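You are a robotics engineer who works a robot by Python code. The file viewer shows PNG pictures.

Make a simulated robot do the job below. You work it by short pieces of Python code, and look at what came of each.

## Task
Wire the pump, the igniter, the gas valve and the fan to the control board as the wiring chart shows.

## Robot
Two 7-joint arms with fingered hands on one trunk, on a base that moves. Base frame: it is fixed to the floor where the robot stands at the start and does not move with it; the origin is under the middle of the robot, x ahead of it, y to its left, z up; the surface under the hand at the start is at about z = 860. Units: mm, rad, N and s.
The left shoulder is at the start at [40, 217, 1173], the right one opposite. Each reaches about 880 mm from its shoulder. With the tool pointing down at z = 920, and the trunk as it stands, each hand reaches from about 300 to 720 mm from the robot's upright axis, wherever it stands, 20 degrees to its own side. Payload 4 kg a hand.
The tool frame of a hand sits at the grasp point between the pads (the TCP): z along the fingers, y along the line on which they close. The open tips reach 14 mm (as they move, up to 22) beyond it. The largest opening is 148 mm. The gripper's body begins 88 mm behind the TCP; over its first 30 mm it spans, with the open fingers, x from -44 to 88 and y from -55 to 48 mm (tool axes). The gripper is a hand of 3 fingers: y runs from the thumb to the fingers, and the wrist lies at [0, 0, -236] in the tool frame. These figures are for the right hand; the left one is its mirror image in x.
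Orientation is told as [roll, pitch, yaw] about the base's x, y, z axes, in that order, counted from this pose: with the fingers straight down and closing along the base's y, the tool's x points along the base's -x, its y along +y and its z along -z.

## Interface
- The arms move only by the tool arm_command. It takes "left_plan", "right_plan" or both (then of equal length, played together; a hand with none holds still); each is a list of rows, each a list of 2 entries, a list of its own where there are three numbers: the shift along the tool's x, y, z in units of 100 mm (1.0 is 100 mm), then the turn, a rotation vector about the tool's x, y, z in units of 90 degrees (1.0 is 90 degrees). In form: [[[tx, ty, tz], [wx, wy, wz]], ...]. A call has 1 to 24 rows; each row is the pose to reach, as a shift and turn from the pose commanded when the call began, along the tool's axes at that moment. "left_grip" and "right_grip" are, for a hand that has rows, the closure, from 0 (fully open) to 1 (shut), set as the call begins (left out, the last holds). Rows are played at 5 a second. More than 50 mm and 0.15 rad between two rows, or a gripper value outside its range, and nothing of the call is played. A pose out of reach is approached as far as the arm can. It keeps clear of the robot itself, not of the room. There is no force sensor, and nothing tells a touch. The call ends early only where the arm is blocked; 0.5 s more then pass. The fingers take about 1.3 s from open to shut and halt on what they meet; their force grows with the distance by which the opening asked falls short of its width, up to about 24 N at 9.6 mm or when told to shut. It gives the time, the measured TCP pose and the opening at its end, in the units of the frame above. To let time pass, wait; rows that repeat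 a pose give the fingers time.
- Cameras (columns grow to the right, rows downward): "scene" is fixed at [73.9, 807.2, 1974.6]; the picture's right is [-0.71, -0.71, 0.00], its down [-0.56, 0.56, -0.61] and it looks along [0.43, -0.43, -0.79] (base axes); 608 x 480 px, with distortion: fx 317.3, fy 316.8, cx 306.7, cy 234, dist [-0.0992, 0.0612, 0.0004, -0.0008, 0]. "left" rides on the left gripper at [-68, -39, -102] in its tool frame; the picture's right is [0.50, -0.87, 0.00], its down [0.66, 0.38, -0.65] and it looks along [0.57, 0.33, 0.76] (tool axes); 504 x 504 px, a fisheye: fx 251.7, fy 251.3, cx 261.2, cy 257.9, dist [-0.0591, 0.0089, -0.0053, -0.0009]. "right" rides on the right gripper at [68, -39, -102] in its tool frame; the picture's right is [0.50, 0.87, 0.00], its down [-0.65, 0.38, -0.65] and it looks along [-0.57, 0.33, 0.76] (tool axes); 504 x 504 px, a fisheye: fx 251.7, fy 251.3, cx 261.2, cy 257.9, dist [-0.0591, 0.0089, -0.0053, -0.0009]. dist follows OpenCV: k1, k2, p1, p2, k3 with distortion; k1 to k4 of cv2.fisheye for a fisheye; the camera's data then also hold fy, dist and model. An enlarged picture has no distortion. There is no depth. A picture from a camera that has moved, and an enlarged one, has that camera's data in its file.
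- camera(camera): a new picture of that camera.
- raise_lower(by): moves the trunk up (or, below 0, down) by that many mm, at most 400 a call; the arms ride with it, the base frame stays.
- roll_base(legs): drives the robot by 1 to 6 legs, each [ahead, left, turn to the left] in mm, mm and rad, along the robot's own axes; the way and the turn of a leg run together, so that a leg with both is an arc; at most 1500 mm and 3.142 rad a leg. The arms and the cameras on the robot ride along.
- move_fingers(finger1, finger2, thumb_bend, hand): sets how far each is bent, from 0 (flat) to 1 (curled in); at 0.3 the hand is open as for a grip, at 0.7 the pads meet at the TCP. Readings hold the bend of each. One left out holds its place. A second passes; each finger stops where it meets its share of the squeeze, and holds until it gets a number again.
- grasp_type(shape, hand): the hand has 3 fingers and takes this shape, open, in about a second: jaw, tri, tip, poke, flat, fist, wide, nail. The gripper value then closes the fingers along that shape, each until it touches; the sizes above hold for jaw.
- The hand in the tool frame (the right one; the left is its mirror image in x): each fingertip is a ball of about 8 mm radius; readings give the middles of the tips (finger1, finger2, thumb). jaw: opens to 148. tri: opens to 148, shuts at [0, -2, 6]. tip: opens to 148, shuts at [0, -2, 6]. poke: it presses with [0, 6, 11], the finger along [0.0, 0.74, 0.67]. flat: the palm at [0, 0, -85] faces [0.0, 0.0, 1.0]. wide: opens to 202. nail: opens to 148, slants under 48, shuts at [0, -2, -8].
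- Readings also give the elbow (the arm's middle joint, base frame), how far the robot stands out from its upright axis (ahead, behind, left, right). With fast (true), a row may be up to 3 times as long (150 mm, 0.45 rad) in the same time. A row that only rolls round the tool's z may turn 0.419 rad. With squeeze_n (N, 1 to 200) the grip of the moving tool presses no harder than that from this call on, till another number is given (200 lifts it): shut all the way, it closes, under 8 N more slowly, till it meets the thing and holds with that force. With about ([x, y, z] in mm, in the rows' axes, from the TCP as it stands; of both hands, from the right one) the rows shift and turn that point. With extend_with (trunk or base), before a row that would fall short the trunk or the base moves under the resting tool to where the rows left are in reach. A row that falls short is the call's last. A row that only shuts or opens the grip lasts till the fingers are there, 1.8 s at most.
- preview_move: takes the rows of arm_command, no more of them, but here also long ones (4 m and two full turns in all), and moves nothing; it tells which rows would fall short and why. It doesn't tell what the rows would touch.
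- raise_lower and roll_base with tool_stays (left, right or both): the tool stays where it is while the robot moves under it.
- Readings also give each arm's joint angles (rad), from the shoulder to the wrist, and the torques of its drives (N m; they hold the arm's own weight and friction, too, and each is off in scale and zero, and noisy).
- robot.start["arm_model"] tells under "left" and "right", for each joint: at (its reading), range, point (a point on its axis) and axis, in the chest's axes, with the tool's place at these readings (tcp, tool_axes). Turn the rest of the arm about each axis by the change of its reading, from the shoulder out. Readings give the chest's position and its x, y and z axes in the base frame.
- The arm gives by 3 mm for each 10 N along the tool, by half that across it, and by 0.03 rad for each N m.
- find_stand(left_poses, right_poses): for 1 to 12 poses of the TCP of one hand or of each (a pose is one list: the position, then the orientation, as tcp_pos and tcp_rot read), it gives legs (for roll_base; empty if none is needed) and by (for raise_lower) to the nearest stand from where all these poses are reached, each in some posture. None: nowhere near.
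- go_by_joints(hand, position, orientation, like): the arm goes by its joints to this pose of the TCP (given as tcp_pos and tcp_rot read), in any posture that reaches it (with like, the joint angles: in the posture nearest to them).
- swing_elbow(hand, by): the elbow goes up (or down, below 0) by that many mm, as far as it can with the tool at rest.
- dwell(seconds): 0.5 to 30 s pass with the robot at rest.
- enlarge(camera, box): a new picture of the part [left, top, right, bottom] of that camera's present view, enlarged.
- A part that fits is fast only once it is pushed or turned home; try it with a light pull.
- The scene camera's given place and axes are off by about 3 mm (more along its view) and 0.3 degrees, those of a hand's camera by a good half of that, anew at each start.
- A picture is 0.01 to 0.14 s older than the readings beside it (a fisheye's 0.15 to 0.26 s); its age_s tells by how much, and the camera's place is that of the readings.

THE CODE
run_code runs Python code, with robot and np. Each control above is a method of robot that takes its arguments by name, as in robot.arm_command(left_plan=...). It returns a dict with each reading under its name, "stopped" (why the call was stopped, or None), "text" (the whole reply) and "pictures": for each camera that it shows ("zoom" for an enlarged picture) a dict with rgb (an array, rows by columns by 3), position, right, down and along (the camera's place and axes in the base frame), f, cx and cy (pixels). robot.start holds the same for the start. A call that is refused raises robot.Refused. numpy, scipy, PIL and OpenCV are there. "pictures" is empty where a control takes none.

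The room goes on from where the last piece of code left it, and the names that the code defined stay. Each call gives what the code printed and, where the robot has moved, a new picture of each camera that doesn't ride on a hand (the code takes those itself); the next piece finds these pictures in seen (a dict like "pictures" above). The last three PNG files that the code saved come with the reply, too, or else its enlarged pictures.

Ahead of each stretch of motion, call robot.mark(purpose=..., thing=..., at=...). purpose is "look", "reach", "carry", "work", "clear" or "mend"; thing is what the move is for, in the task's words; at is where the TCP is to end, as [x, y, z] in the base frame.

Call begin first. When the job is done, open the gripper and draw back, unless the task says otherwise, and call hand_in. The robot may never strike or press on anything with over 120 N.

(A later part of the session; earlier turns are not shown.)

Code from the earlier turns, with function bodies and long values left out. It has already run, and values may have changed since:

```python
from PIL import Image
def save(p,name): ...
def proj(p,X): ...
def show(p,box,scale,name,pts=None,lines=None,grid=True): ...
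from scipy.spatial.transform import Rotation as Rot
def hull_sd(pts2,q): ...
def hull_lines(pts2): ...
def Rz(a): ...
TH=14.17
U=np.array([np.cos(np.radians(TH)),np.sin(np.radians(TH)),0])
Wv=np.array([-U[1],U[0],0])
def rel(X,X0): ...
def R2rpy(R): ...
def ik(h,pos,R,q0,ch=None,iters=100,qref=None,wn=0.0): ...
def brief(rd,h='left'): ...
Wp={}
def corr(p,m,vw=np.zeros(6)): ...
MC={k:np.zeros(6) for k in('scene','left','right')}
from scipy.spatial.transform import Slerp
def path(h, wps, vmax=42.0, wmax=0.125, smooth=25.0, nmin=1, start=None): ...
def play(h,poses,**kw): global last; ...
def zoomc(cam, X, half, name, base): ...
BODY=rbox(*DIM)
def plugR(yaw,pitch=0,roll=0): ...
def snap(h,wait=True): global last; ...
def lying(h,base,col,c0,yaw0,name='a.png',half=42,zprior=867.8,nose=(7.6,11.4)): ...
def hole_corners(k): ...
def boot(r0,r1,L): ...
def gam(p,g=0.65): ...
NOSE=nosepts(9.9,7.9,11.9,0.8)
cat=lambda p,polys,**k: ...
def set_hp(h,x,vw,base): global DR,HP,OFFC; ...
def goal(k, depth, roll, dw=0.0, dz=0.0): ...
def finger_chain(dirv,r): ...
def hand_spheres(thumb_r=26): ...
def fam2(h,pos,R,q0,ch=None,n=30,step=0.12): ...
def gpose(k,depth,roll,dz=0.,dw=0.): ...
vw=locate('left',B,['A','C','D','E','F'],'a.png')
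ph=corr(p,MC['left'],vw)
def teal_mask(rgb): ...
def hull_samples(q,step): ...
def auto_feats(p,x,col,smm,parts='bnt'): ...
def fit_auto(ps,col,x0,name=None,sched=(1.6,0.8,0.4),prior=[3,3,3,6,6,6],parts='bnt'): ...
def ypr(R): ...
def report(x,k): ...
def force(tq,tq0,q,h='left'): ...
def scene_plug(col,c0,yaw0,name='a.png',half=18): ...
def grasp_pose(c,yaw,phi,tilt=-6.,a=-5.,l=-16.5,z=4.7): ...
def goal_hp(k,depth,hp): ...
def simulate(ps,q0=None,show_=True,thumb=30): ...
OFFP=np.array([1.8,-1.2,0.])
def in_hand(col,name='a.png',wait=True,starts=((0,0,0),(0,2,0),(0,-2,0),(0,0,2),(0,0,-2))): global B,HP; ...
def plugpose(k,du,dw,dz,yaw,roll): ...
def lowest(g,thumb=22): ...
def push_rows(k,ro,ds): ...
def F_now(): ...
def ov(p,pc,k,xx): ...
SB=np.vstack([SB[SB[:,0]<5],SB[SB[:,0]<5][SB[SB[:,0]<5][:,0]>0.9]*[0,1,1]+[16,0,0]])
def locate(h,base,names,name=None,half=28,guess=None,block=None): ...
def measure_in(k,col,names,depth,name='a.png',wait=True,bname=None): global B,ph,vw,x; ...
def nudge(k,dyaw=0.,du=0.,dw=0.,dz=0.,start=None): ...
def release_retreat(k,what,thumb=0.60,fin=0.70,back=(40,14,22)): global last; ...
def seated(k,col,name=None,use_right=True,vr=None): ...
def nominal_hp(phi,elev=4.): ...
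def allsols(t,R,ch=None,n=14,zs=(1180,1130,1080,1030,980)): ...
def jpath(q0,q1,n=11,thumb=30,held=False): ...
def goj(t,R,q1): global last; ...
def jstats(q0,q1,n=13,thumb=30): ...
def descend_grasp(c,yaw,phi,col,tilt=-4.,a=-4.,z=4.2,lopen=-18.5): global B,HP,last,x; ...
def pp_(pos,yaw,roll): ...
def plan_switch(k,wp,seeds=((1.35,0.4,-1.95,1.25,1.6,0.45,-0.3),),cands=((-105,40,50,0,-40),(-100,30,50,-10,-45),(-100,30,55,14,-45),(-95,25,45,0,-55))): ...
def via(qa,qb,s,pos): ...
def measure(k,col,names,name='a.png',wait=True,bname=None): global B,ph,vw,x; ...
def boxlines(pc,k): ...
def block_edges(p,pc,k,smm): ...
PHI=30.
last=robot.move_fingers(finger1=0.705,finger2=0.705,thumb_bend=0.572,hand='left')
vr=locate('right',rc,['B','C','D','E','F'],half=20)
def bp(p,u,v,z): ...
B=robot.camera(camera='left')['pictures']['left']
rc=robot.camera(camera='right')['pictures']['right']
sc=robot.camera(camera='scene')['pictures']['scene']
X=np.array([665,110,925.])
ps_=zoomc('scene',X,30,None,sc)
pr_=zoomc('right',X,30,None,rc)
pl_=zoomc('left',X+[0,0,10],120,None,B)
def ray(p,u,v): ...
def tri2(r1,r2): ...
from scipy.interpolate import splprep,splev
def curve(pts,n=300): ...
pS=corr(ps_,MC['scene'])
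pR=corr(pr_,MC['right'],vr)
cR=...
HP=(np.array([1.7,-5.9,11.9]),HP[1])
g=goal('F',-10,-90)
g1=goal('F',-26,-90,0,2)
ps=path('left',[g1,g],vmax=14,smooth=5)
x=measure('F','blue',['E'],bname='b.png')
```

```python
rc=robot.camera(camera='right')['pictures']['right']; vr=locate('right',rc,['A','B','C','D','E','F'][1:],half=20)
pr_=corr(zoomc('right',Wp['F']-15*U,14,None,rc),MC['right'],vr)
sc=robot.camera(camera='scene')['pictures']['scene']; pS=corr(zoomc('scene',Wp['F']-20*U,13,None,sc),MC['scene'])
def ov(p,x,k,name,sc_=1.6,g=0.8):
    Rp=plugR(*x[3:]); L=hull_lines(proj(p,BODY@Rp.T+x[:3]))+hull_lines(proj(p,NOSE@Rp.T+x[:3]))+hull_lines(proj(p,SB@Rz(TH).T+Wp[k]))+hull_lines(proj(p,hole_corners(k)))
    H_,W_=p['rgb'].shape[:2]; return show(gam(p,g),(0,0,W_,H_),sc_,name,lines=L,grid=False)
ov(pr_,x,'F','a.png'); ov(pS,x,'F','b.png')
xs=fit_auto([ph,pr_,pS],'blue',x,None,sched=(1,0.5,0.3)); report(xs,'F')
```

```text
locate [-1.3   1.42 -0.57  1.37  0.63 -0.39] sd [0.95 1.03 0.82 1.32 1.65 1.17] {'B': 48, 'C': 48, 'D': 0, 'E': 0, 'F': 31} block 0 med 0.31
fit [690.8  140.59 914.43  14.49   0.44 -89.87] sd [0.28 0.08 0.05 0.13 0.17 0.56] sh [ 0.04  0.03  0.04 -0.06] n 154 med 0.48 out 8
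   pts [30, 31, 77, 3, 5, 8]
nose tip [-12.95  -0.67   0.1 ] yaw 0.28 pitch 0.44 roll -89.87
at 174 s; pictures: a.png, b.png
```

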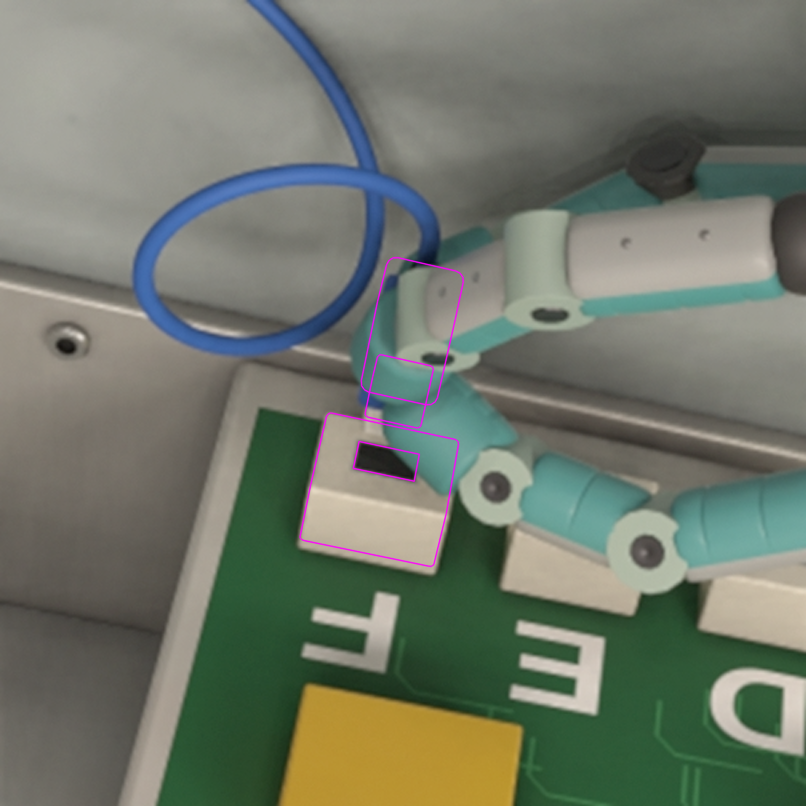

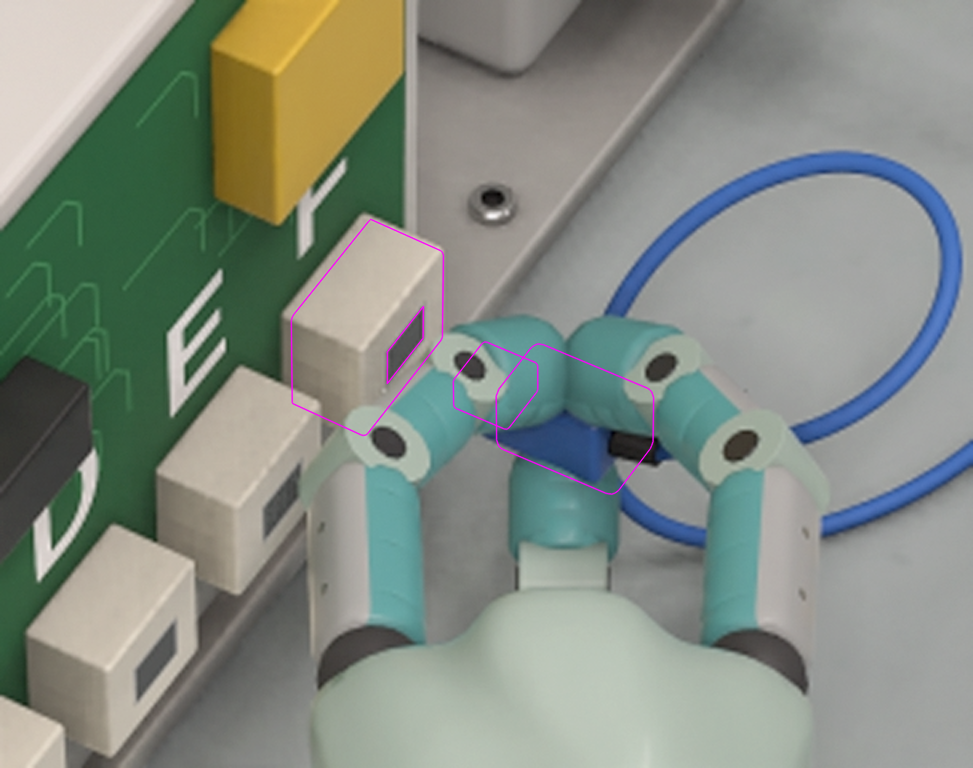

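```python
vw1=locate('left',B,['E','F']); 
SB0=SB.copy()
pb=zoomc('left',Wp['E']+4*U,46,None,B)
for dep in (16,17,18,19,20):
    SB=SB0.copy(); SB[:,0]*=dep/16
    EB,pmb=block_edges(pb,corr(pb,MC['left'],vw1),'E',2.5); r=hull_sd(proj(corr(pb,MC['left'],vw1),SB@Rz(TH).T+Wp['E']),EB)/pmb
    print(dep,len(EB),np.round(np.percentile(r,[10,50,90]),2))
    print('   ',end=''); locate('left',B,['E','F'],block='F')
SB=SB0.copy(); SB[:,0]*=18/16
show(gam(pb,0.8),(0,0,504,504),1.5,'a.png',lines=hull_lines(proj(corr(pb,MC['left'],vw1),SB@Rz(TH).T+Wp['E']))+hull_lines(proj(corr(pb,MC['left'],vw1),hole_corners('E'))),grid=False); SB=SB0
```

```text
locate [-0.69  1.52 -1.62 -1.57 -0.04  0.03] sd [0.33 0.31 0.31 1.44 1.95 1.96] {'E': 48, 'F': 26} block 0 med 0.27
16 219 [0.45 0.52 0.58]
   locate [-0.6   1.53 -1.59 -0.84  0.25  0.07] sd [0.33 0.31 0.31 1.41 1.94 1.96] {'E': 48, 'F': 27} block 15 med 0.29
17 219 [0.49 0.49 0.55]
   locate [-1.06  1.76 -1.64 -0.87  0.16 -1.82] sd [0.34 0.31 0.31 1.45 1.94 1.93] {'E': 48, 'F': 27} block 52 med 1.45
18 219 [0.45 0.49 0.54]
   locate [-1.19  1.83 -1.65 -0.98  0.16 -2.44] sd [0.36 0.3  0.31 1.47 1.94 1.82] {'E': 48, 'F': 26} block 53 med 0.62
19 219 [0.39 0.49 0.52]
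   locate [-0.6   1.57 -1.63 -1.08 -0.08 -0.26] sd [0.32 0.29 0.31 1.41 1.93 1.74] {'E': 48, 'F': 26} block 66 med 0.2
20 219 [0.33 0.52 0.55]
   locate [ 0.42  1.44 -1.56 -1.34 -0.38  1.47] sd [0.43 0.31 0.3  1.35 1.92 1.84] {'E': 48, 'F': 26} block 71 med 0.33
at 174 s; pictures: a.png
```

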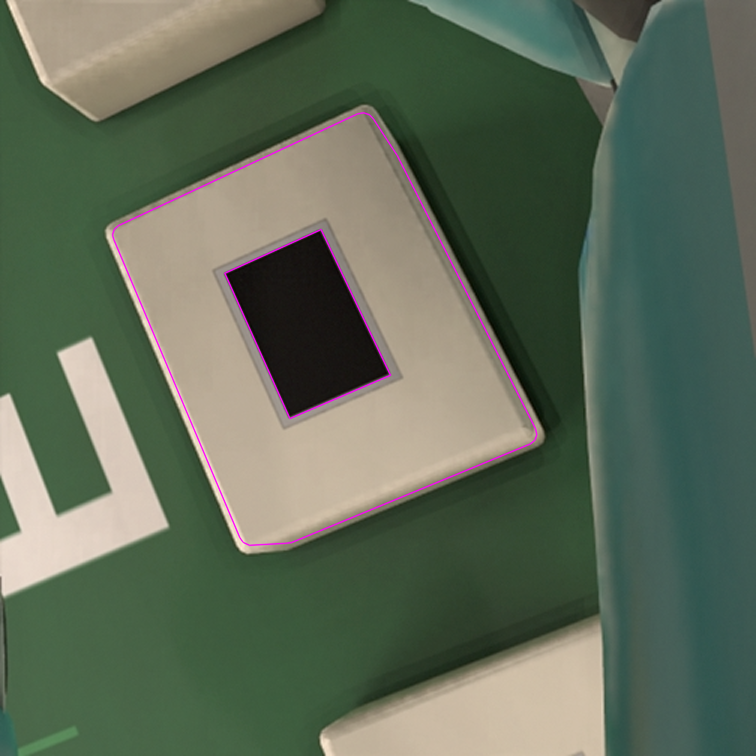

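```python
SB_dev=SB0.copy(); SB_brd=SB0*np.array([18/16,15/14.5,13/12.5])
_locate=locate
def locate(h,base,names,name=None,half=28,guess=None,block=None):
    global SB
    if block: SB=SB_brd if len(block)==1 else SB_dev
    return _locate(h,base,names,name,half,guess,block)
x=measure('F','blue',['E','F'],bname='b.png',wait=False)
xs=fit_auto([ph,pr_],'blue',x,'c.png',sched=(1,0.5,0.3)); report(xs,'F')
ov(pr_,xs,'F','a.png');
```

```text
locate [-0.4   1.33 -1.57 -1.07  0.16  1.63] sd [0.31 0.29 0.29 1.34 1.83 1.77] {'E': 48, 'F': 26} block 86 med 0.28
fit [695.62 141.18 914.88  14.72   1.9  -89.62] sd [0.49 0.13 0.06 0.17 0.13 0.65] sh [] n 150 med 0.52 out 7
   pts [30, 43, 77]
nose tip [-8.14 -1.2  -0.04] yaw 0.51 pitch 1.9 roll -89.62
true-cmd [-1.82  0.66 -1.16] plug in hand [ 2.59 -6.28 13.27] was [ 1.7 -5.9 11.9] tq [18.23, 0.92, 7.27, 0.23, 0.11, 0.77, -0.1] elbow [315.9, 447.3, 1093.2]
fit [694.13 141.56 914.75  14.28   1.63 -90.19] sd [0.24 0.07 0.04 0.11 0.14 0.64] sh [0.16 0.02] n 173 med 0.67 out 7
   pts [27, 41, 77, 17, 11]
nose tip [-9.48 -0.64 -0.06] yaw 0.07 pitch 1.63 roll -90.19
at 174 s; pictures: b.png, c.png, a.png
```

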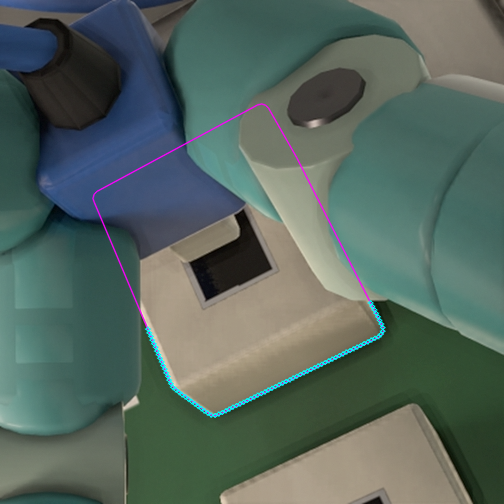

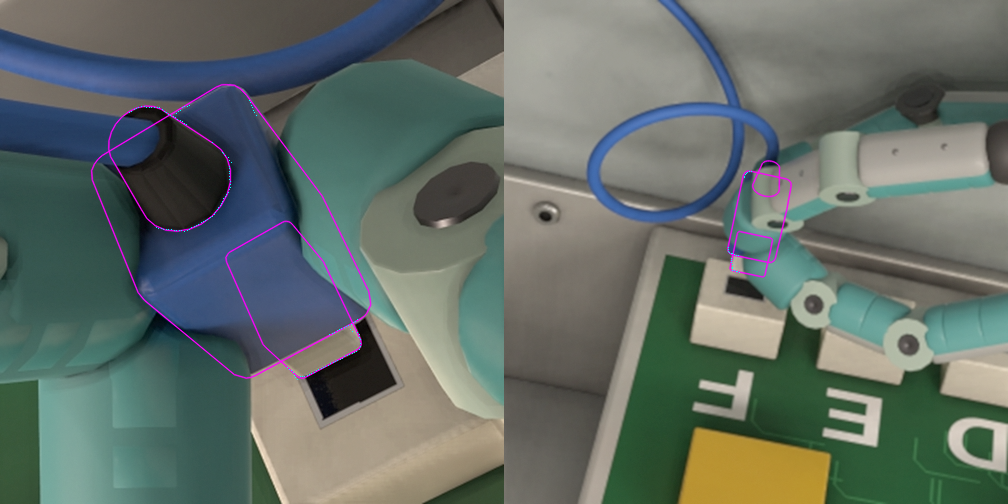

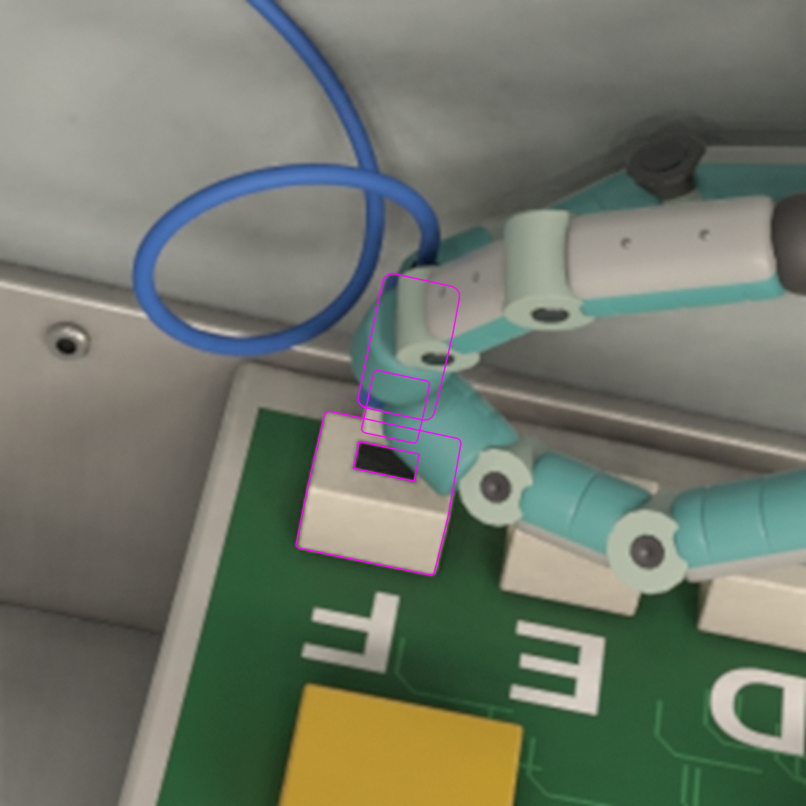

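```python
xs2=xs.copy(); xs2[:3]+=0.15*Wv
set_hp('left',xs2,vw,B)
play('left',[goal('F',-6,-90),goal('F',-3,-90),goal('F',-2.5,-90)]); brief(last)
x=measure('F','blue',['E'],bname='b.png')
rc=robot.camera(camera='right')['pictures']['right']; vr=locate('right',rc,['B','C','F'],half=20)
pr_=corr(zoomc('right',Wp['F']-15*U,14,None,rc),MC['right'],vr)
xs=fit_auto([ph,pr_],'blue',x,'c.png',sched=(1,0.5,0.3)); report(xs,'F')
ov(pr_,xs,'F','a.png');
```

```text
None t 175.1 [694.2, 150.1, 923.4] [1.451, 0.012, -2.387] q [1.326, 0.735, -1.895, 1.333, 0.96, 0.492, 0.216] elb [317.7, 441.6, 1093.0] tips [[-5.8, 5.3, 5.0], [5.1, 5.6, 4.6], [0.3, -21.1, 7.8]] tq [19.48, 0.54, 6.67, -0.5, -0.02, 0.93, -0.06] chest [6.1, 2.6, 1170.8]
locate [-0.69  0.26 -1.54  0.49  0.49  0.36] sd [0.42 0.29 0.29 1.65 1.88 1.85] {'E': 48} block 68 med 0.07
fit [703.33 143.16 913.67  14.31   0.26 -88.7 ] sd [0.33 0.1  0.05 0.14 0.12 0.5 ] sh [] n 178 med 0.41 out 5
   pts [62, 43, 73]
nose tip [-0.16 -1.33 -0.59] yaw 0.1 pitch 0.26 roll -88.7
true-cmd [-0.84  0.43 -1.69] plug in hand [ 2.56 -6.35 13.52] was [ 1.85 -6.61 11.87] tq [18.86, 1.02, 6.93, -0.13, 0.09, 0.82, -0.15] elbow [317.7, 441.6, 1093.0]
locate [-1.22  1.33 -0.6   1.24  0.65 -0.32] sd [1.01 1.04 0.91 1.36 1.66 1.24] {'B': 48, 'C': 46, 'F': 12} block 0 med 0.39
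fit [701.96 143.54 913.73  13.81  -0.67 -88.27] sd [0.22 0.07 0.05 0.11 0.17 0.5 ] sh [ 0.23 -0.13] n 193 med 0.75 out 6
   pts [61, 33, 74, 13, 12]
nose tip [-1.4  -0.83 -0.15] yaw -0.4 pitch -0.67 roll -88.27
at 176 s; pictures: scene, b.png, c.png, a.png
```

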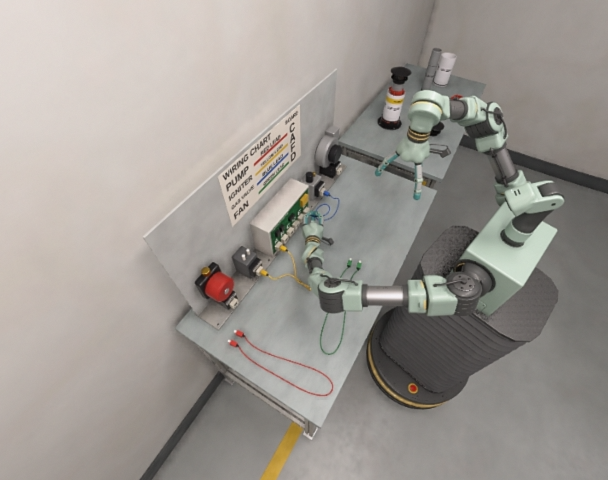

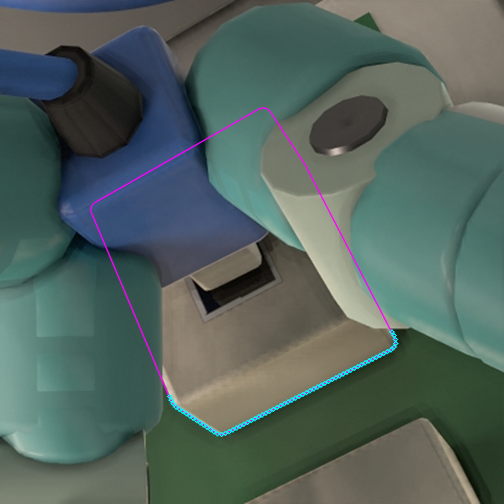

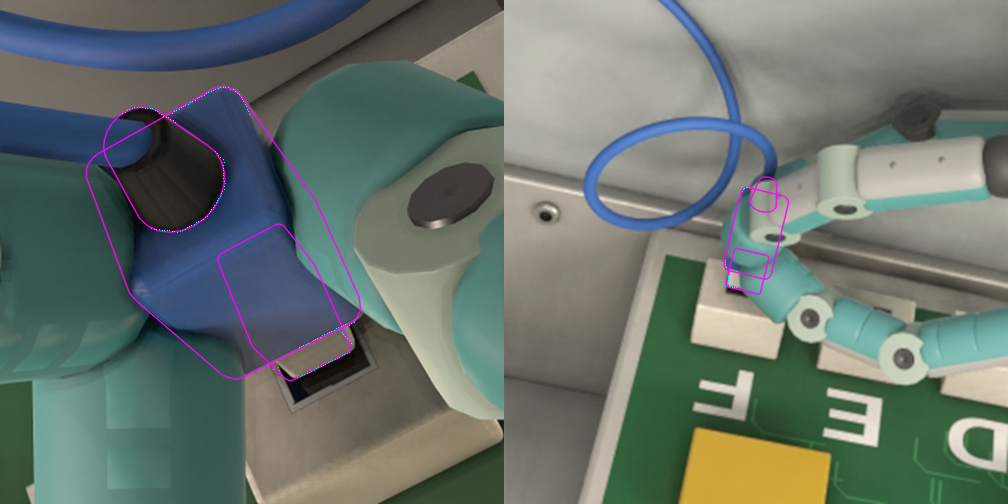

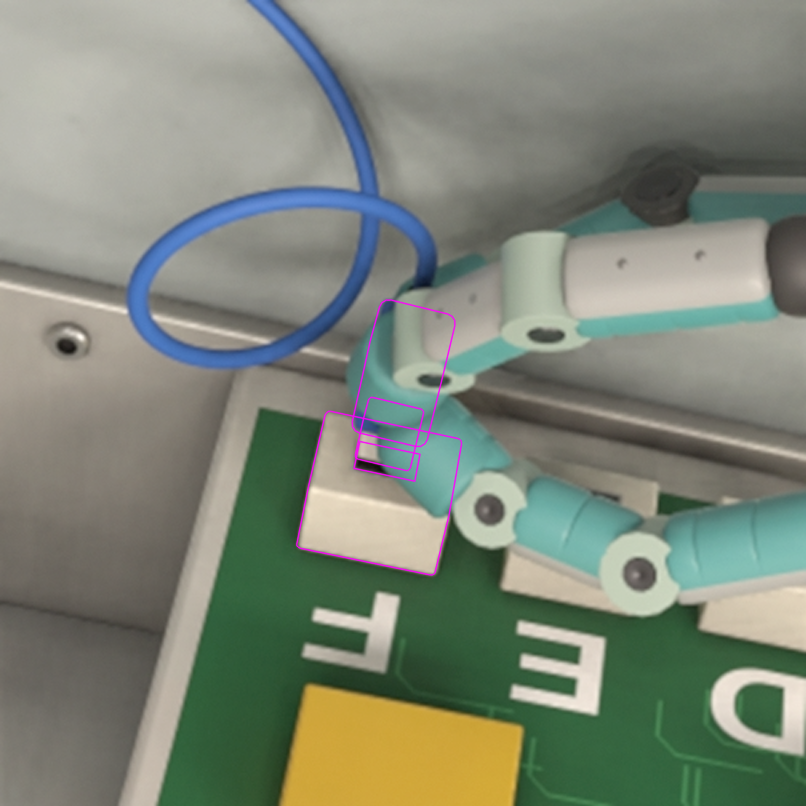

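```python
def push_rows(k,ro,ds,kw=0.08,kz=0.):
    return [goal(k,d,ro+(-90-ro)*0.4*np.clip((d-3)/6,0,1),dw=kw*np.clip(d-5,0,10),dz=kz*np.clip(d-5,0,10)) for d in ds]
xs2=xs.copy(); xs2[:3]+=0.15*Wv; xs2[4]=0.
set_hp('left',xs2,vw,B); tq0=np.array(last['left_joint torques']); RO=-89.3
robot.mark(purpose='work',thing='blue plug into socket F',at=list(map(float,goal('F',15,-90)[0])))
play('left',push_rows('F',RO,(-1.3,0,1.5,3.5,5.5,7.5,9.5))); print(F_now()); brief(last)
x=measure_in('F','blue',['E'],6,bname='b.png')
```

```text
[ 7.04 -0.97 -0.69]
None t 177.3 [700.7, 151.7, 924.2] [1.468, 0.001, -2.383] q [1.325, 0.714, -1.906, 1.283, 0.932, 0.538, 0.248] elb [322.0, 431.9, 1091.9] tips [[-7.0, 5.0, 4.7], [5.7, 5.0, 4.3], [0.3, -21.1, 7.8]] tq [21.08, 1.5, 7.14, -3.18, 0.52, 0.53, -0.09] chest [3.5, 1.5, 1172.8]
locate [-1.69  0.65 -0.78  0.66  0.46  0.66] sd [0.43 0.29 0.28 1.77 1.92 1.88] {'E': 48} block 56 med 0.14
fit [709.79 144.95 914.5   14.98  -1.82 -88.85] sd [0.41 0.1  0.09 0.24 0.43 0.59] sh [] n 146 med 0.53 out 7
   pts [71, 75]
nose tip [ 6.52 -0.92  1.08] yaw 0.77 pitch -1.82 roll -88.85
true-cmd [-4.32 -0.23 -1.33] plug in hand [ 1.93 -6.32 13.23] was [ 1.88 -6.43 12.18] F [ 7.39 -0.78 -0.8 ] elbow [322.0, 431.9, 1091.9]
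tips in plug frame [[-11.0, -12.4, 2.4], [0.0, -12.0, 8.8], [-5.2, 14.1, 5.0]]
at 178 s; pictures: scene, b.png, a.png
```

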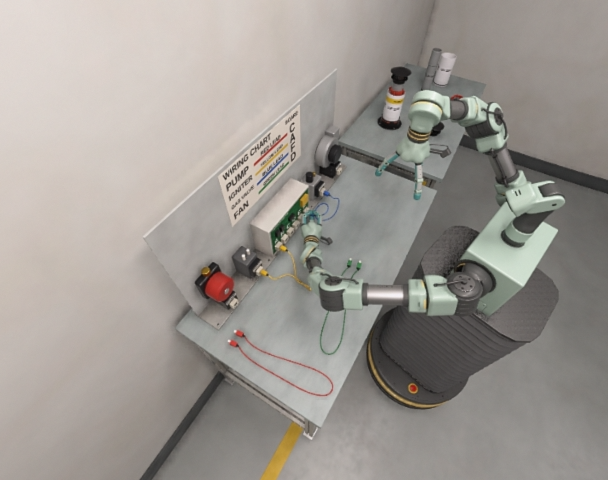

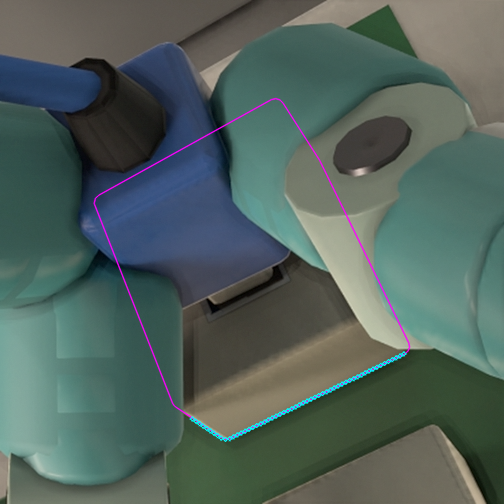

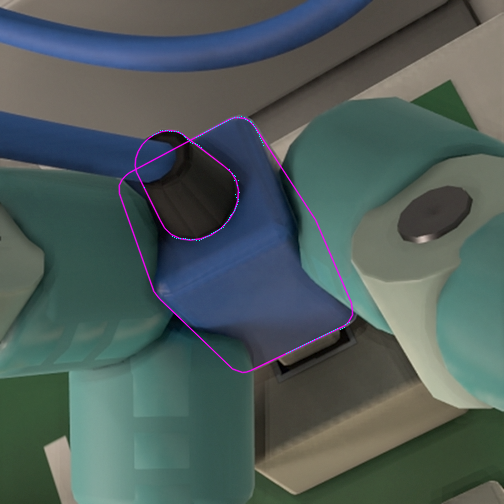

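```python
play('left',push_rows('F',RO,(11.5,13.3,15,16.5))); print(F_now()); brief(last)
x=measure_in('F','blue',['E'],9,bname='b.png')
```

```text
[17.56 -1.98 -2.05]
None t 179.1 [703.5, 152.7, 923.4] [1.466, -0.006, -2.388] q [1.337, 0.698, -1.936, 1.244, 0.899, 0.571, 0.293] elb [325.4, 430.9, 1093.5] tips [[-8.2, 4.5, 5.3], [3.8, 5.2, 3.9], [0.3, -21.1, 7.8]] tq [23.42, 3.48, 8.31, -6.82, 1.29, -0.22, -0.18] chest [0.9, 0.8, 1171.9]
locate [-1.12  1.1  -0.68  0.63  0.46  0.57] sd [0.42 0.28 0.27 1.8  1.93 1.87] {'E': 48} block 54 med 0.07
fit [710.74 145.74 913.8   13.96  -3.88 -88.72] sd [0.41 0.11 0.09 0.25 0.42 0.57] sh [] n 153 med 0.71 out 8
   pts [76, 77]
nose tip [ 7.6  -0.79  1.2 ] yaw -0.25 pitch -3.88 roll -88.72
true-cmd [-8.55 -0.06 -1.85] plug in hand [ 0.58 -6.56 12.51] was [ 1.88 -6.43 12.18] F [18.96 -2.72 -2.5 ] elbow [328.3, 428.8, 1092.2]
tips in plug frame [[-9.7, -12.5, 1.3], [0.1, -12.4, 8.3], [-4.3, 13.8, 4.9]]
at 180 s; pictures: scene, b.png, a.png
```

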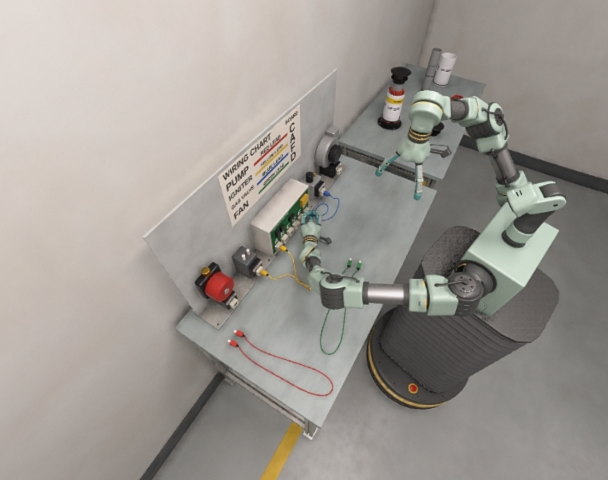

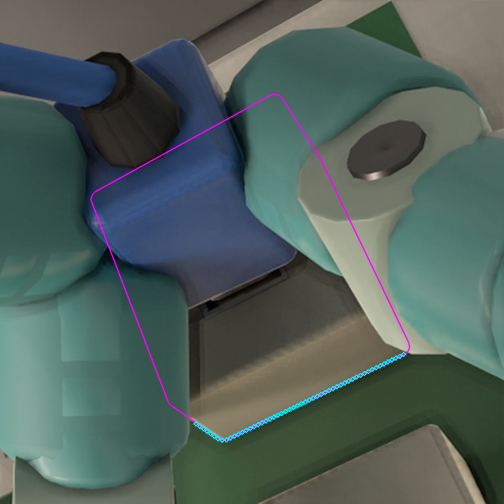

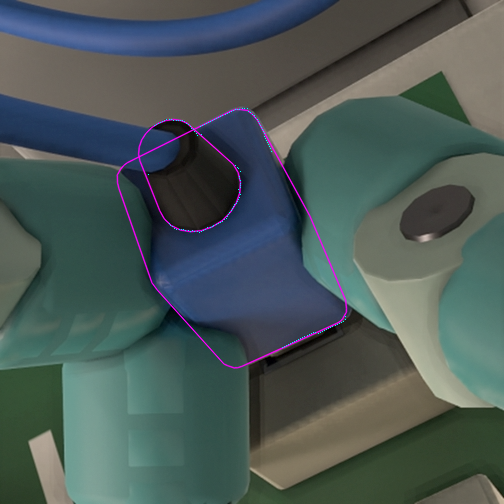

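```python
play('left',[nudge('F',0,0,0.3,1.0),nudge('F',0,0.3,0.5,2.0)]); print(F_now()); brief(last)
x=measure_in('F','blue',['E'],9,bname='b.png')
```

```text
[18.21 -1.53 -0.94]
None t 180.2 [703.7, 152.8, 923.5] [1.466, -0.006, -2.39] q [1.339, 0.698, -1.937, 1.244, 0.897, 0.569, 0.297] elb [325.3, 432.2, 1096.1] tips [[-8.2, 4.5, 5.3], [3.8, 5.2, 3.9], [0.3, -21.1, 7.8]] tq [24.45, 4.33, 9.0, -6.57, 1.49, -0.11, -0.22] chest [1.1, 0.9, 1171.8]
locate [-1.29  0.44 -1.57  0.22  0.39  0.63] sd [0.43 0.28 0.27 1.81 1.92 1.88] {'E': 48} block 51 med 0.06
fit [712.02 146.61 913.95  13.29  -2.95 -89.38] sd [0.39 0.1  0.1  0.25 0.45 0.62] sh [] n 152 med 0.48 out 13
   pts [72, 80]
nose tip [ 9.08 -0.53  0.98] yaw -0.92 pitch -2.95 roll -89.38
true-cmd [-7.52 -0.23 -3.4 ] plug in hand [ 0.77 -6.83 12.45] was [ 1.88 -6.43 12.18] F [14.27 -1.27 -0.26] elbow [330.6, 427.7, 1093.5]
tips in plug frame [[-10.0, -12.6, 0.8], [0.5, -12.4, 8.2], [-4.2, 13.5, 4.9]]
at 181 s; pictures: scene, b.png, a.png
```

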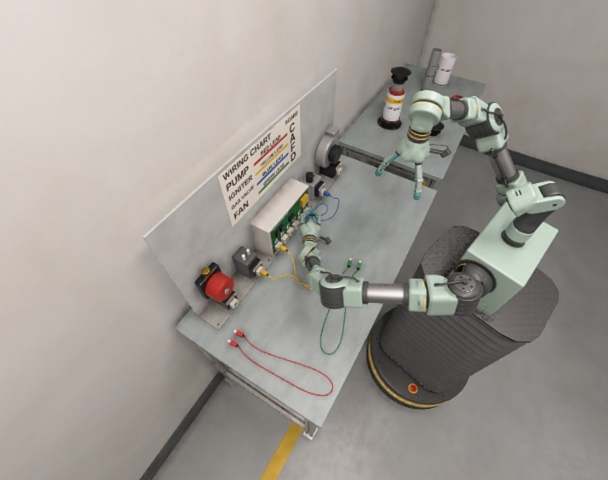

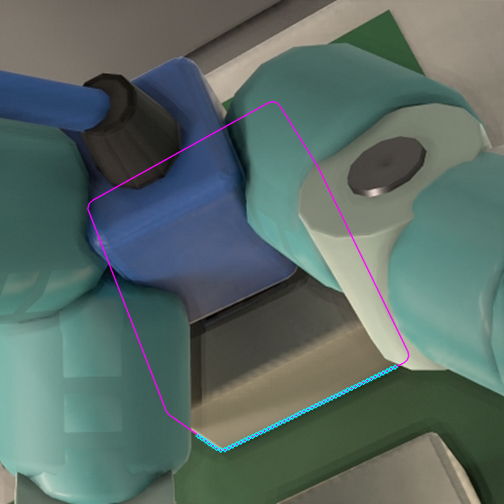

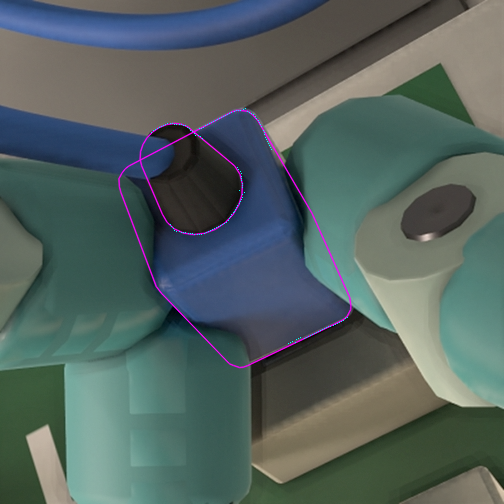

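```python
play('left',[nudge('F',0,1.3,0,0.5),nudge('F',0,2.6,0,0.9)]); print(F_now()); brief(last)
x=measure_in('F','blue',['E'],10,bname='b.png'); brief(last)
```

```text
[13.92 -0.92  1.32]
None t 181.4 [708.3, 156.1, 924.4] [1.468, -0.004, -2.387] q [1.34, 0.693, -1.939, 1.232, 0.892, 0.576, 0.304] elb [328.9, 427.6, 1094.3] tips [[-8.4, 4.1, 4.8], [4.0, 5.0, 4.5], [0.3, -21.1, 7.8]] tq [24.85, 3.09, 8.9, -5.75, 1.21, 0.54, -0.26] chest [1.7, 1.5, 1171.7]
locate [-0.93  1.2  -1.59  0.23  0.38  0.82] sd [0.43 0.27 0.27 1.86 1.94 1.88] {'E': 48} block 42 med 0.11
fit [713.37 147.42 913.74  13.67  -2.05 -90.17] sd [0.4  0.11 0.11 0.24 0.45 0.63] sh [] n 149 med 0.73 out 6
   pts [71, 78]
nose tip [10.59  0.08  0.41] yaw -0.54 pitch -2.05 roll -90.17
true-cmd [-7.3  -0.43 -4.1 ] plug in hand [-0.07 -7.41 11.26] was [ 1.88 -6.43 12.18] F [15.48 -1.17  0.74] elbow [328.9, 427.6, 1094.3]
tips in plug frame [[-9.3, -12.5, 0.4], [1.4, -13.0, 6.7], [-2.6, 13.2, 4.4]]
None t 181.9 [708.4, 156.0, 924.4] [1.468, -0.006, -2.387] q [1.342, 0.693, -1.941, 1.23, 0.89, 0.576, 0.305] elb [328.9, 427.6, 1094.3] tips [[-8.4, 4.1, 4.8], [4.0, 5.0, 4.5], [0.3, -21.1, 7.8]] tq [24.54, 3.53, 9.16, -5.99, 1.34, 0.34, -0.27] chest [1.6, 1.4, 1171.7]
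at 182 s; pictures: scene, b.png, a.png
```

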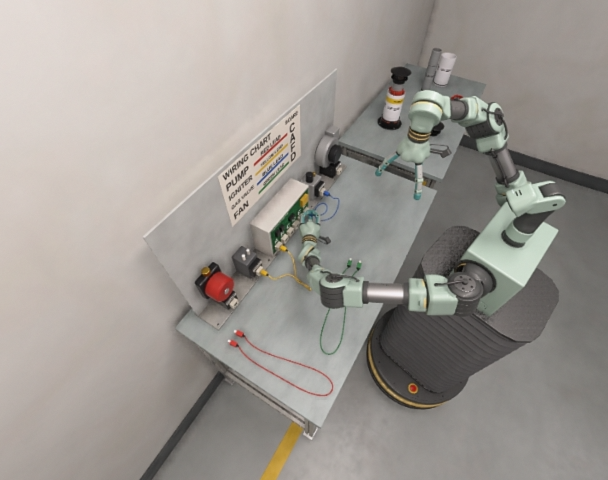

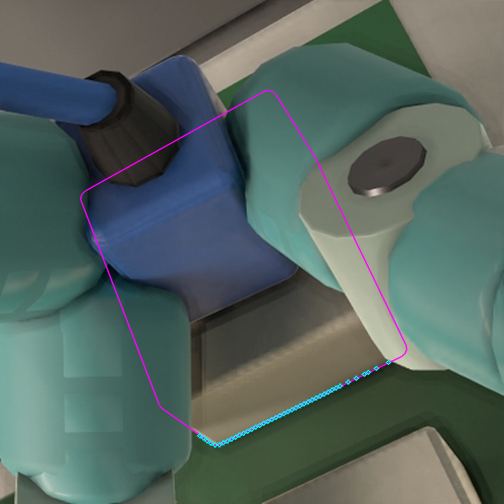

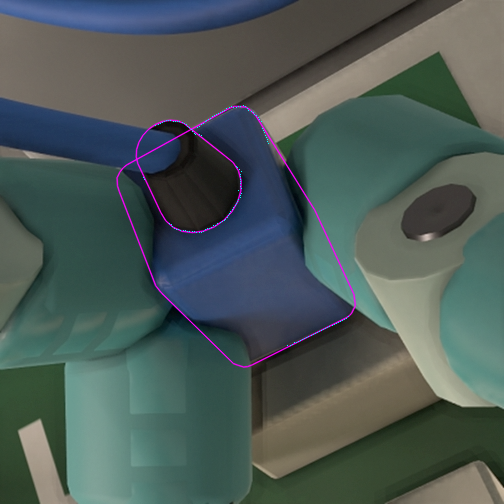

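```python
robot.mark(purpose='work',thing='light pull on the blue plug in F',at=list(map(float,nudge('F',0,-10,-0.5,-2)[0])))
play('left',[nudge('F',0,-3,-0.1,-0.8),nudge('F',0,-6,-0.3,-1.6),nudge('F',0,-8.5,-0.5,-2.2),nudge('F',0,-10,-0.5,-2.5)]); print(F_now())
x=measure_in('F','blue',['E'],10,bname='b.png'); brief(last)
cg2,yg2=scene_plug('green',[401,179.5],-62.8,'c.png',half=16); print(cg2,yg2)
```

```text
[-2.41  1.06  0.29]
locate [-0.13  0.26 -1.62  0.22  0.39  0.66] sd [0.42 0.28 0.27 1.85 1.93 1.88] {'E': 48} block 46 med 0.1
fit [714.38 147.08 914.07  13.78  -1.54 -88.45] sd [0.41 0.1  0.1  0.23 0.43 0.59] sh [] n 141 med 0.32 out 3
   pts [67, 74]
nose tip [11.5  -0.46  0.53] yaw -0.43 pitch -1.54 roll -88.45
true-cmd [ 0.75 -0.01 -1.49] plug in hand [ 1.99 -7.06 13.05] was [ 1.88 -6.43 12.18] F [-4.81  2.44  1.06] elbow [323.3, 429.6, 1092.4]
tips in plug frame [[-10.6, -12.7, 1.7], [-0.5, -11.9, 9.2], [-5.1, 13.4, 4.5]]
None t 183.5 [706.4, 154.8, 923.4] [1.475, 0.004, -2.377] q [1.321, 0.714, -1.897, 1.274, 0.925, 0.539, 0.251] elb [323.3, 429.6, 1092.4] tips [[-6.8, 4.7, 5.2], [5.7, 4.2, 3.8], [0.3, -21.1, 7.8]] tq [18.51, 1.49, 6.41, 0.83, -0.21, 1.09, -0.09] chest [6.5, 1.7, 1171.9]
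fit [401.07 179.76 867.68 -62.66   0.     0.  ] sd [0.05 0.06 0.36] n 140 inl 118 med 0.79
[401.07 179.76 867.68] -62.66040225920281
at 183 s; pictures: scene, b.png, a.png, c.png
```

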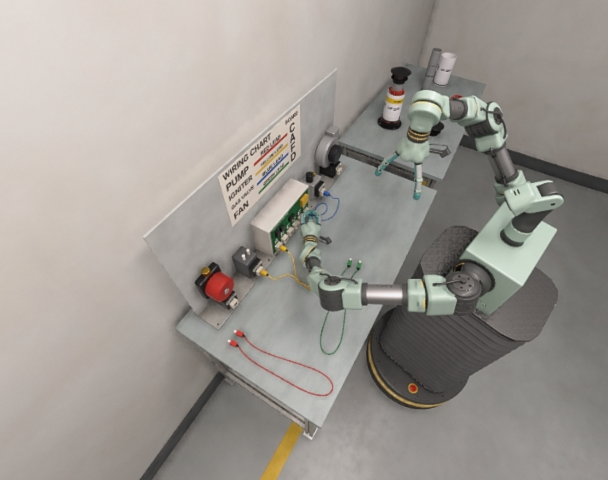

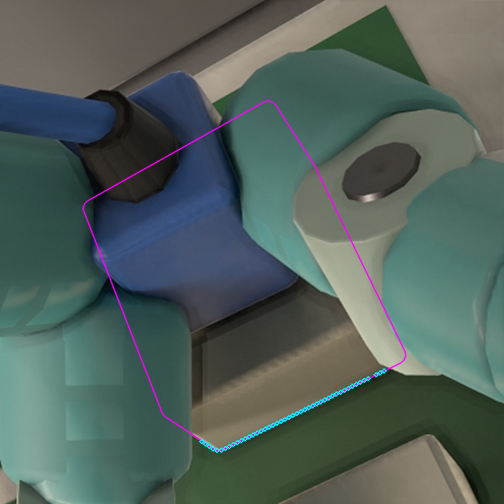

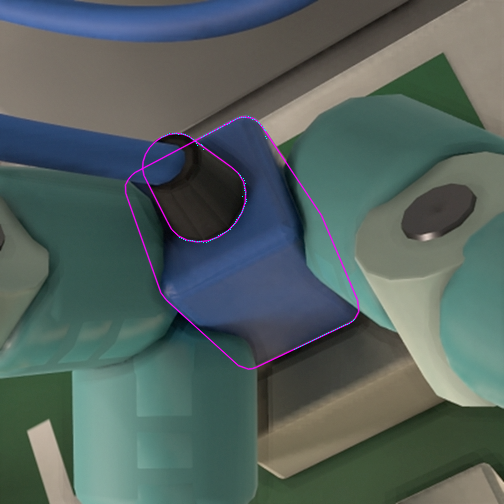

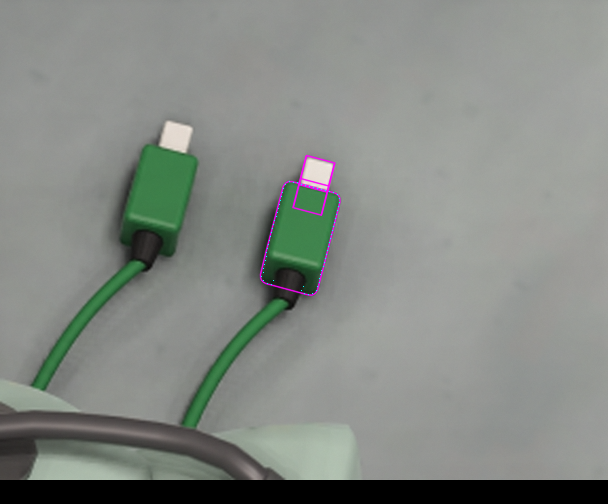

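```python
hov=grasp_pose(cg2+OFFP,yg2,PHI,-4); hov=(hov[0]+[0,0,44],hov[1])
print('hover sols'); allsols(*hov,zs=(1300,1250,1200,1150,1100,1050))
hp=nominal_hp(30); gFAN=goal_hp('FAN',16,hp); print(gFAN[0])
ch=np.array(last['chest position'])
r=robot.find_stand(left_poses=[list(map(float,gFAN[0]))+list(map(float,R2rpy(gFAN[1]))),list(map(float,hov[0]-[0,0,44]))+list(map(float,R2rpy(hov[1])))]); print(r['text'])
```

```text
hover sols
     [ 2.01  1.03 -2.33  2.44  1.32 -0.8  -0.93] [ 239.  519. 1240.]
     [ 1.8   1.1  -2.06  2.44  1.43 -0.96 -0.97] [ 230.  531. 1202.]
     [ 1.46  1.15 -1.64  2.44  1.54 -1.18 -0.99] [ 219.  537. 1151.]
     [ 1.11  1.13 -1.21  2.44  1.63 -1.39 -0.99] [ 212.  534. 1101.]
     [ 0.8   1.03 -0.8   2.44  1.74 -1.65 -0.96] [ 205.  518. 1043.]
    --
     [ 2.07  1.   -2.42  2.44 -2.25  0.74  1.86] [ 243.  513. 1255.]
     [ 1.78  1.11 -2.03  2.44 -2.23  0.98  1.65] [ 229.  532. 1197.]
     [ 1.44  1.15 -1.61  2.44 -2.25  1.19  1.5 ] [ 219.  537. 1147.]
     [ 1.1   1.12 -1.19  2.44 -2.3   1.4   1.35] [ 211.  533. 1098.]
     [ 0.79  1.03 -0.8   2.44 -2.4   1.66  1.18] [ 205.  518. 1042.]
    --
[ 785.88 -147.4   923.  ]
legs: [[75.0, -75.0, 0.0]]
by: -200.0
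at 183 s; pictures: scene
```

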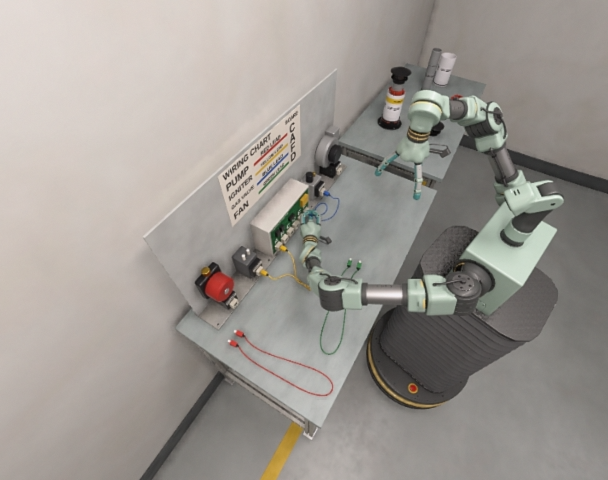

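```python
t0,R0n=nudge('F',0,2.5,-0.3)
ret1=(t0-14*R0n[:,2]-3*U+[0,0,4],R0n); ret2=(t0-45*R0n[:,2]-25*U+[0,0,45],R0n)
qr2=simulate(path('left',[ret2],start=ret1),show_=False); print(ret2[0],qr2)
for qa in ([1.46,1.15,-1.64,2.44,1.54,-1.18,-0.99],[1.8,1.1,-2.06,2.44,1.43,-0.96,-0.97],[1.25,1.14,-1.4,2.44,1.6,-1.3,-0.99]):
    qh,e,er=ik('left',*hov,np.array(qa)); print(qh,e,jstats(qr2,qh))
qh,e,er=ik('left',*hov,np.array([1.46,1.15,-1.64,2.44,1.54,-1.18,-0.99])); jpath(qr2,qh)
sl=Slerp([0,1],Rot.from_matrix([R0n,hov[1]]))
ps=path('left',[ret2,(hov[0]+[0,0,30]+(ret2[0]-hov[0])*[0.15,0.15,0],sl(0.9).as_matrix()),hov],start=ret1,smooth=20); simulate(ps);
```

```text
[650.96 180.88 973.26] [ 1.36  0.93 -1.83  1.59  1.03  0.39  0.17]
[ 1.46  1.15 -1.64  2.44  1.54 -1.18 -0.99] 1.934521577151279e-06 (40, 901, -40, 284, 1114)
[ 1.8   1.1  -2.06  2.44  1.43 -0.96 -0.97] 3.3719658023956083e-06 (39, 902, -40, 284, 1114)
[ 1.26  1.14 -1.39  2.44  1.59 -1.3  -0.99] 2.0244915488835565e-08 (44, 898, -40, 288, 1114)
  0.0 [651. 181. 973.] axis [ 0.69 -0.72 -0.1 ] dev 0 low 913.0 front -40.0 elb [ 278.  491. 1114.] R 234
  0.1 [634. 170. 965.] axis [ 0.67 -0.72 -0.19] dev 12 low 910.0 front -60.0 elb [ 273.  497. 1118.] R 235
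  0.2 [613. 160. 956.] axis [ 0.63 -0.72 -0.28] dev 23 low 908.0 front -82.0 elb [ 268.  502. 1122.] R 236
  0.3 [590. 152. 949.] axis [ 0.59 -0.72 -0.37] dev 31 low 907.0 front -108.0 elb [ 262.  506. 1126.] R 237
  0.4 [564. 146. 942.] axis [ 0.55 -0.7  -0.46] dev 37 low 906.0 front -135.0 elb [ 257.  511. 1130.] R 233
  0.5 [536. 143. 936.] axis [ 0.5  -0.68 -0.54] dev 40 low 903.0 front -160.0 elb [ 251.  516. 1133.] R 215
  0.6 [506. 144. 931.] axis [ 0.44 -0.65 -0.62] dev 39 low 902.0 front -184.0 elb [ 245.  520. 1137.] R 198
  0.7 [475. 148. 927.] axis [ 0.39 -0.61 -0.69] dev 35 low 901.0 front -204.0 elb [ 239.  525. 1141.] R 183
  0.8 [445. 155. 924.] axis [ 0.35 -0.55 -0.76] dev 27 low 903.0 front -225.0 elb [ 232.  529. 1144.] R 171
  0.9 [416. 166. 922.] axis [ 0.31 -0.49 -0.81] dev 15 low 903.0 front -245.0 elb [ 226.  533. 1147.] R 160
  1.0 [388. 180. 922.] axis [ 0.28 -0.42 -0.86] dev 0 low 902.0 front -265.0 elb [ 219.  537. 1150.] R 153
[683. 168. 941.] [ 1.33  0.8  -1.88  1.39  0.95  0.5   0.22] 0.0 elb [ 308.  459. 1099.] low 881.0 front -12.0
[660. 177. 963.] [ 1.36  0.89 -1.85  1.53  0.99  0.43  0.19] 0.0 elb [ 288.  482. 1111.] low 903.0 front -32.0
[636. 181. 972.] [ 1.43  0.95 -1.92  1.61  0.9   0.41  0.21] 0.0 elb [ 276.  496. 1129.] low 914.0 front -54.0
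[620. 181. 970.] [ 1.51  0.96 -2.01  1.64  0.78  0.42  0.23] 0.0 elb [ 273.  500. 1144.] low 916.0 front -69.0
[605. 181. 969.] [ 1.58  0.97 -2.09  1.67  0.68  0.43  0.25] 0.0 elb [ 271.  503. 1159.] low 915.0 front -84.0
[590. 181. 967.] [ 1.66  0.98 -2.18  1.7   0.58  0.43  0.26] 0.0 elb [ 268.  505. 1175.] low 915.0 front -99.0
[574. 181. 966.] [ 1.74  0.98 -2.26  1.74  0.49  0.42  0.27] 0.0 elb [ 266.  507. 1191.] low 916.0 front -115.0
[559. 180. 964.] [ 1.82  0.98 -2.34  1.78  0.4   0.41  0.28] 0.0 elb [ 264.  507. 1207.] low 919.0 front -129.0
[544. 180. 963.] [ 1.9   0.97 -2.43  1.82  0.33  0.39  0.28] 0.0 elb [ 262.  506. 1224.] low 923.0 front -139.0
[528. 180. 961.] [ 1.99  0.95 -2.51  1.87  0.26  0.36  0.28] 0.0 elb [ 261.  503. 1241.] low 928.0 front -149.0
[513. 180. 960.] [ 2.04  0.95 -2.55  1.93  0.07  0.32  0.39] 0.1 elb [ 256.  504. 1252.] low 929.0 front -159.0
[498. 180. 959.] [ 2.08  0.96 -2.55  1.98 -0.27  0.28  0.66] 0.3 elb [ 250.  506. 1259.] low 930.0 front -170.0
[482. 180. 957.] [ 2.11  0.97 -2.55  2.04 -0.67  0.28  0.98] 0.2 elb [ 245.  508. 1264.] low 931.0 front -181.0
[467. 180. 956.] [ 2.15  0.97 -2.55  2.11 -1.06  0.3   1.27] 0.1 elb [ 241.  509. 1271.] low 932.0 front -193.0
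[451. 180. 954.] [ 2.18  0.97 -2.55  2.17 -1.39  0.36  1.5 ] 0.1 elb [ 239.  508. 1277.] low 933.0 front -205.0
[436. 180. 952.] [ 2.2   0.96 -2.55  2.24 -1.65  0.43  1.65] 0.1 elb [ 238.  507. 1283.] low 933.0 front -219.0
[416. 180. 943.] [ 2.2   0.96 -2.55  2.33 -1.93  0.51  1.8 ] 0.1 elb [ 240.  505. 1285.] low 923.0 front -237.0
[397. 180. 929.] [ 2.17  0.95 -2.55  2.4  -2.17  0.59  1.92] 0.1 elb [ 245.  503. 1280.] low 909.0 front -255.0
[388. 180. 922.] [ 2.15  0.94 -2.54  2.44 -2.28  0.65  1.96] 0.0 elb [ 249.  502. 1276.] low 902.0 front -265.0
at 183 s; pictures: none, as the robot has not moved
```

```python
def release(k,what,du=2.0,thumb=0.60,fin=0.68,back=(45,25,45),up=4.):
    global last
    t0,R0n=nudge(k,0,du,-0.3)
    ret=(t0-back[0]*R0n[:,2]-back[1]*U+[0,0,back[2]],R0n)
    robot.mark(purpose='clear',thing=what,at=list(map(float,ret[0])))
    play('left',[(t0,R0n)])
    last=robot.move_fingers(finger1=fin,finger2=fin,thumb_bend=thumb,hand='left'); print('released',last['left_fingertips'],F_now())
    r1=(t0-15*R0n[:,2]-3*U+[0,0,up+1],R0n)
    return [(t0-3*R0n[:,2]-1.5*U+[0,0,up],R0n),r1,((r1[0]+ret[0])/2+[0,0,-5],R0n),ret]
play('left',release('F','blue plug in F')); brief(last)
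save(robot.camera(camera='left')['pictures']['left'],'b.png')
def goj_try(pose,qs):
    for q in qs:
        try: goj(*pose,q); return True
        except robot.Refused as ex: print('refused',q,ex)
    return False
robot.mark(purpose='reach',thing='first plug of the green lead',at=list(map(float,grasp_pose(cg2+OFFP,yg2,PHI,-4)[0])))
qs=[ik('left',*hov,np.array(qa))[0] for qa in ([1.46,1.15,-1.64,2.44,1.54,-1.18,-0.99],[1.25,1.14,-1.4,2.44,1.6,-1.3,-0.99],[1.65,1.12,-1.86,2.44,1.48,-1.06,-0.98])]
print(jstats(np.array(last['left_joint angles']),qs[0]))
if goj_try(hov,qs):
    last=robot.move_fingers(finger1=0.705,finger2=0.705,thumb_bend=0.568,hand='left'); brief(last)
    B=snap('left',False); c,yaw=lying('left',B,'green',cg2+OFFP,yg2,nose=(8,12)); print(c,yaw,'offset',c-cg2)
    rc=robot.camera(camera='right')['pictures']['right']; vr=locate('right',rc,['B','C','D','E'],half=20)
    Image.fromarray(seated('F','blue',vr=vr)).save('c.png')
```

```text
released [[-9.3, 6.3, 5.1], [8.0, 5.7, 5.3], [-0.2, -29.8, 6.1]] [ 0.71 -1.09 -1.65]
None t 186.8 [651.8, 181.8, 973.4] [1.47, 0.002, -2.378] q [1.351, 0.932, -1.803, 1.599, 1.023, 0.368, 0.18] elb [272.6, 493.5, 1113.7] tips [[-10.2, 5.6, 6.9], [10.1, 6.4, 6.0], [0.1, -27.0, 6.0]] tq [17.43, 1.66, 7.16, 0.53, -0.07, 0.88, -0.04] chest [4.4, 2.6, 1172.9]
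(39, 902, -43, 282, 1114)
None t 189.6 [387.8, 180.0, 921.2] [-0.084, 0.523, 2.008] q [1.47, 1.141, -1.63, 2.454, 1.546, -1.196, -0.972] elb [218.5, 535.8, 1150.5] tips [[-10.2, 5.6, 6.9], [10.1, 6.4, 6.0], [0.1, -27.0, 6.0]] tq [11.8, -0.25, 5.79, 0.58, -0.16, 0.17, -0.18] chest [4.6, 2.4, 1168.8]
None t 190.4 [387.8, 179.6, 921.2] [-0.082, 0.523, 2.01] q [1.47, 1.14, -1.63, 2.454, 1.548, -1.194, -0.97] elb [218.2, 534.4, 1151.6] tips [[-8.7, 4.6, 6.2], [7.3, 4.2, 5.2], [0.4, -34.5, 6.6]] tq [10.91, -0.14, 5.86, 0.43, -0.27, 0.32, -0.11] chest [4.7, 2.3, 1168.8]
fit [402.07 177.63 865.94 -62.58   0.     0.  ] sd [0.04 0.15 0.14 0.16] n 281 inl 188 med 0.39
[401.8  178.58 866.87] -62.57737537179042 offset [ 0.74 -1.18 -0.81]
locate [-1.47  1.19 -0.44  1.51  0.43 -0.32] sd [0.99 1.   0.86 1.35 1.64 1.2 ] {'B': 48, 'C': 48, 'D': 48, 'E': 48} block 0 med 0.38
F depth,yaw,pitch,w,z [10.06  0.44 -0.81 -0.12 -0.08] sd [0.09 0.34 0.63 0.11 0.16]
at 190 s; pictures: scene, b.png, a.png, c.png
```

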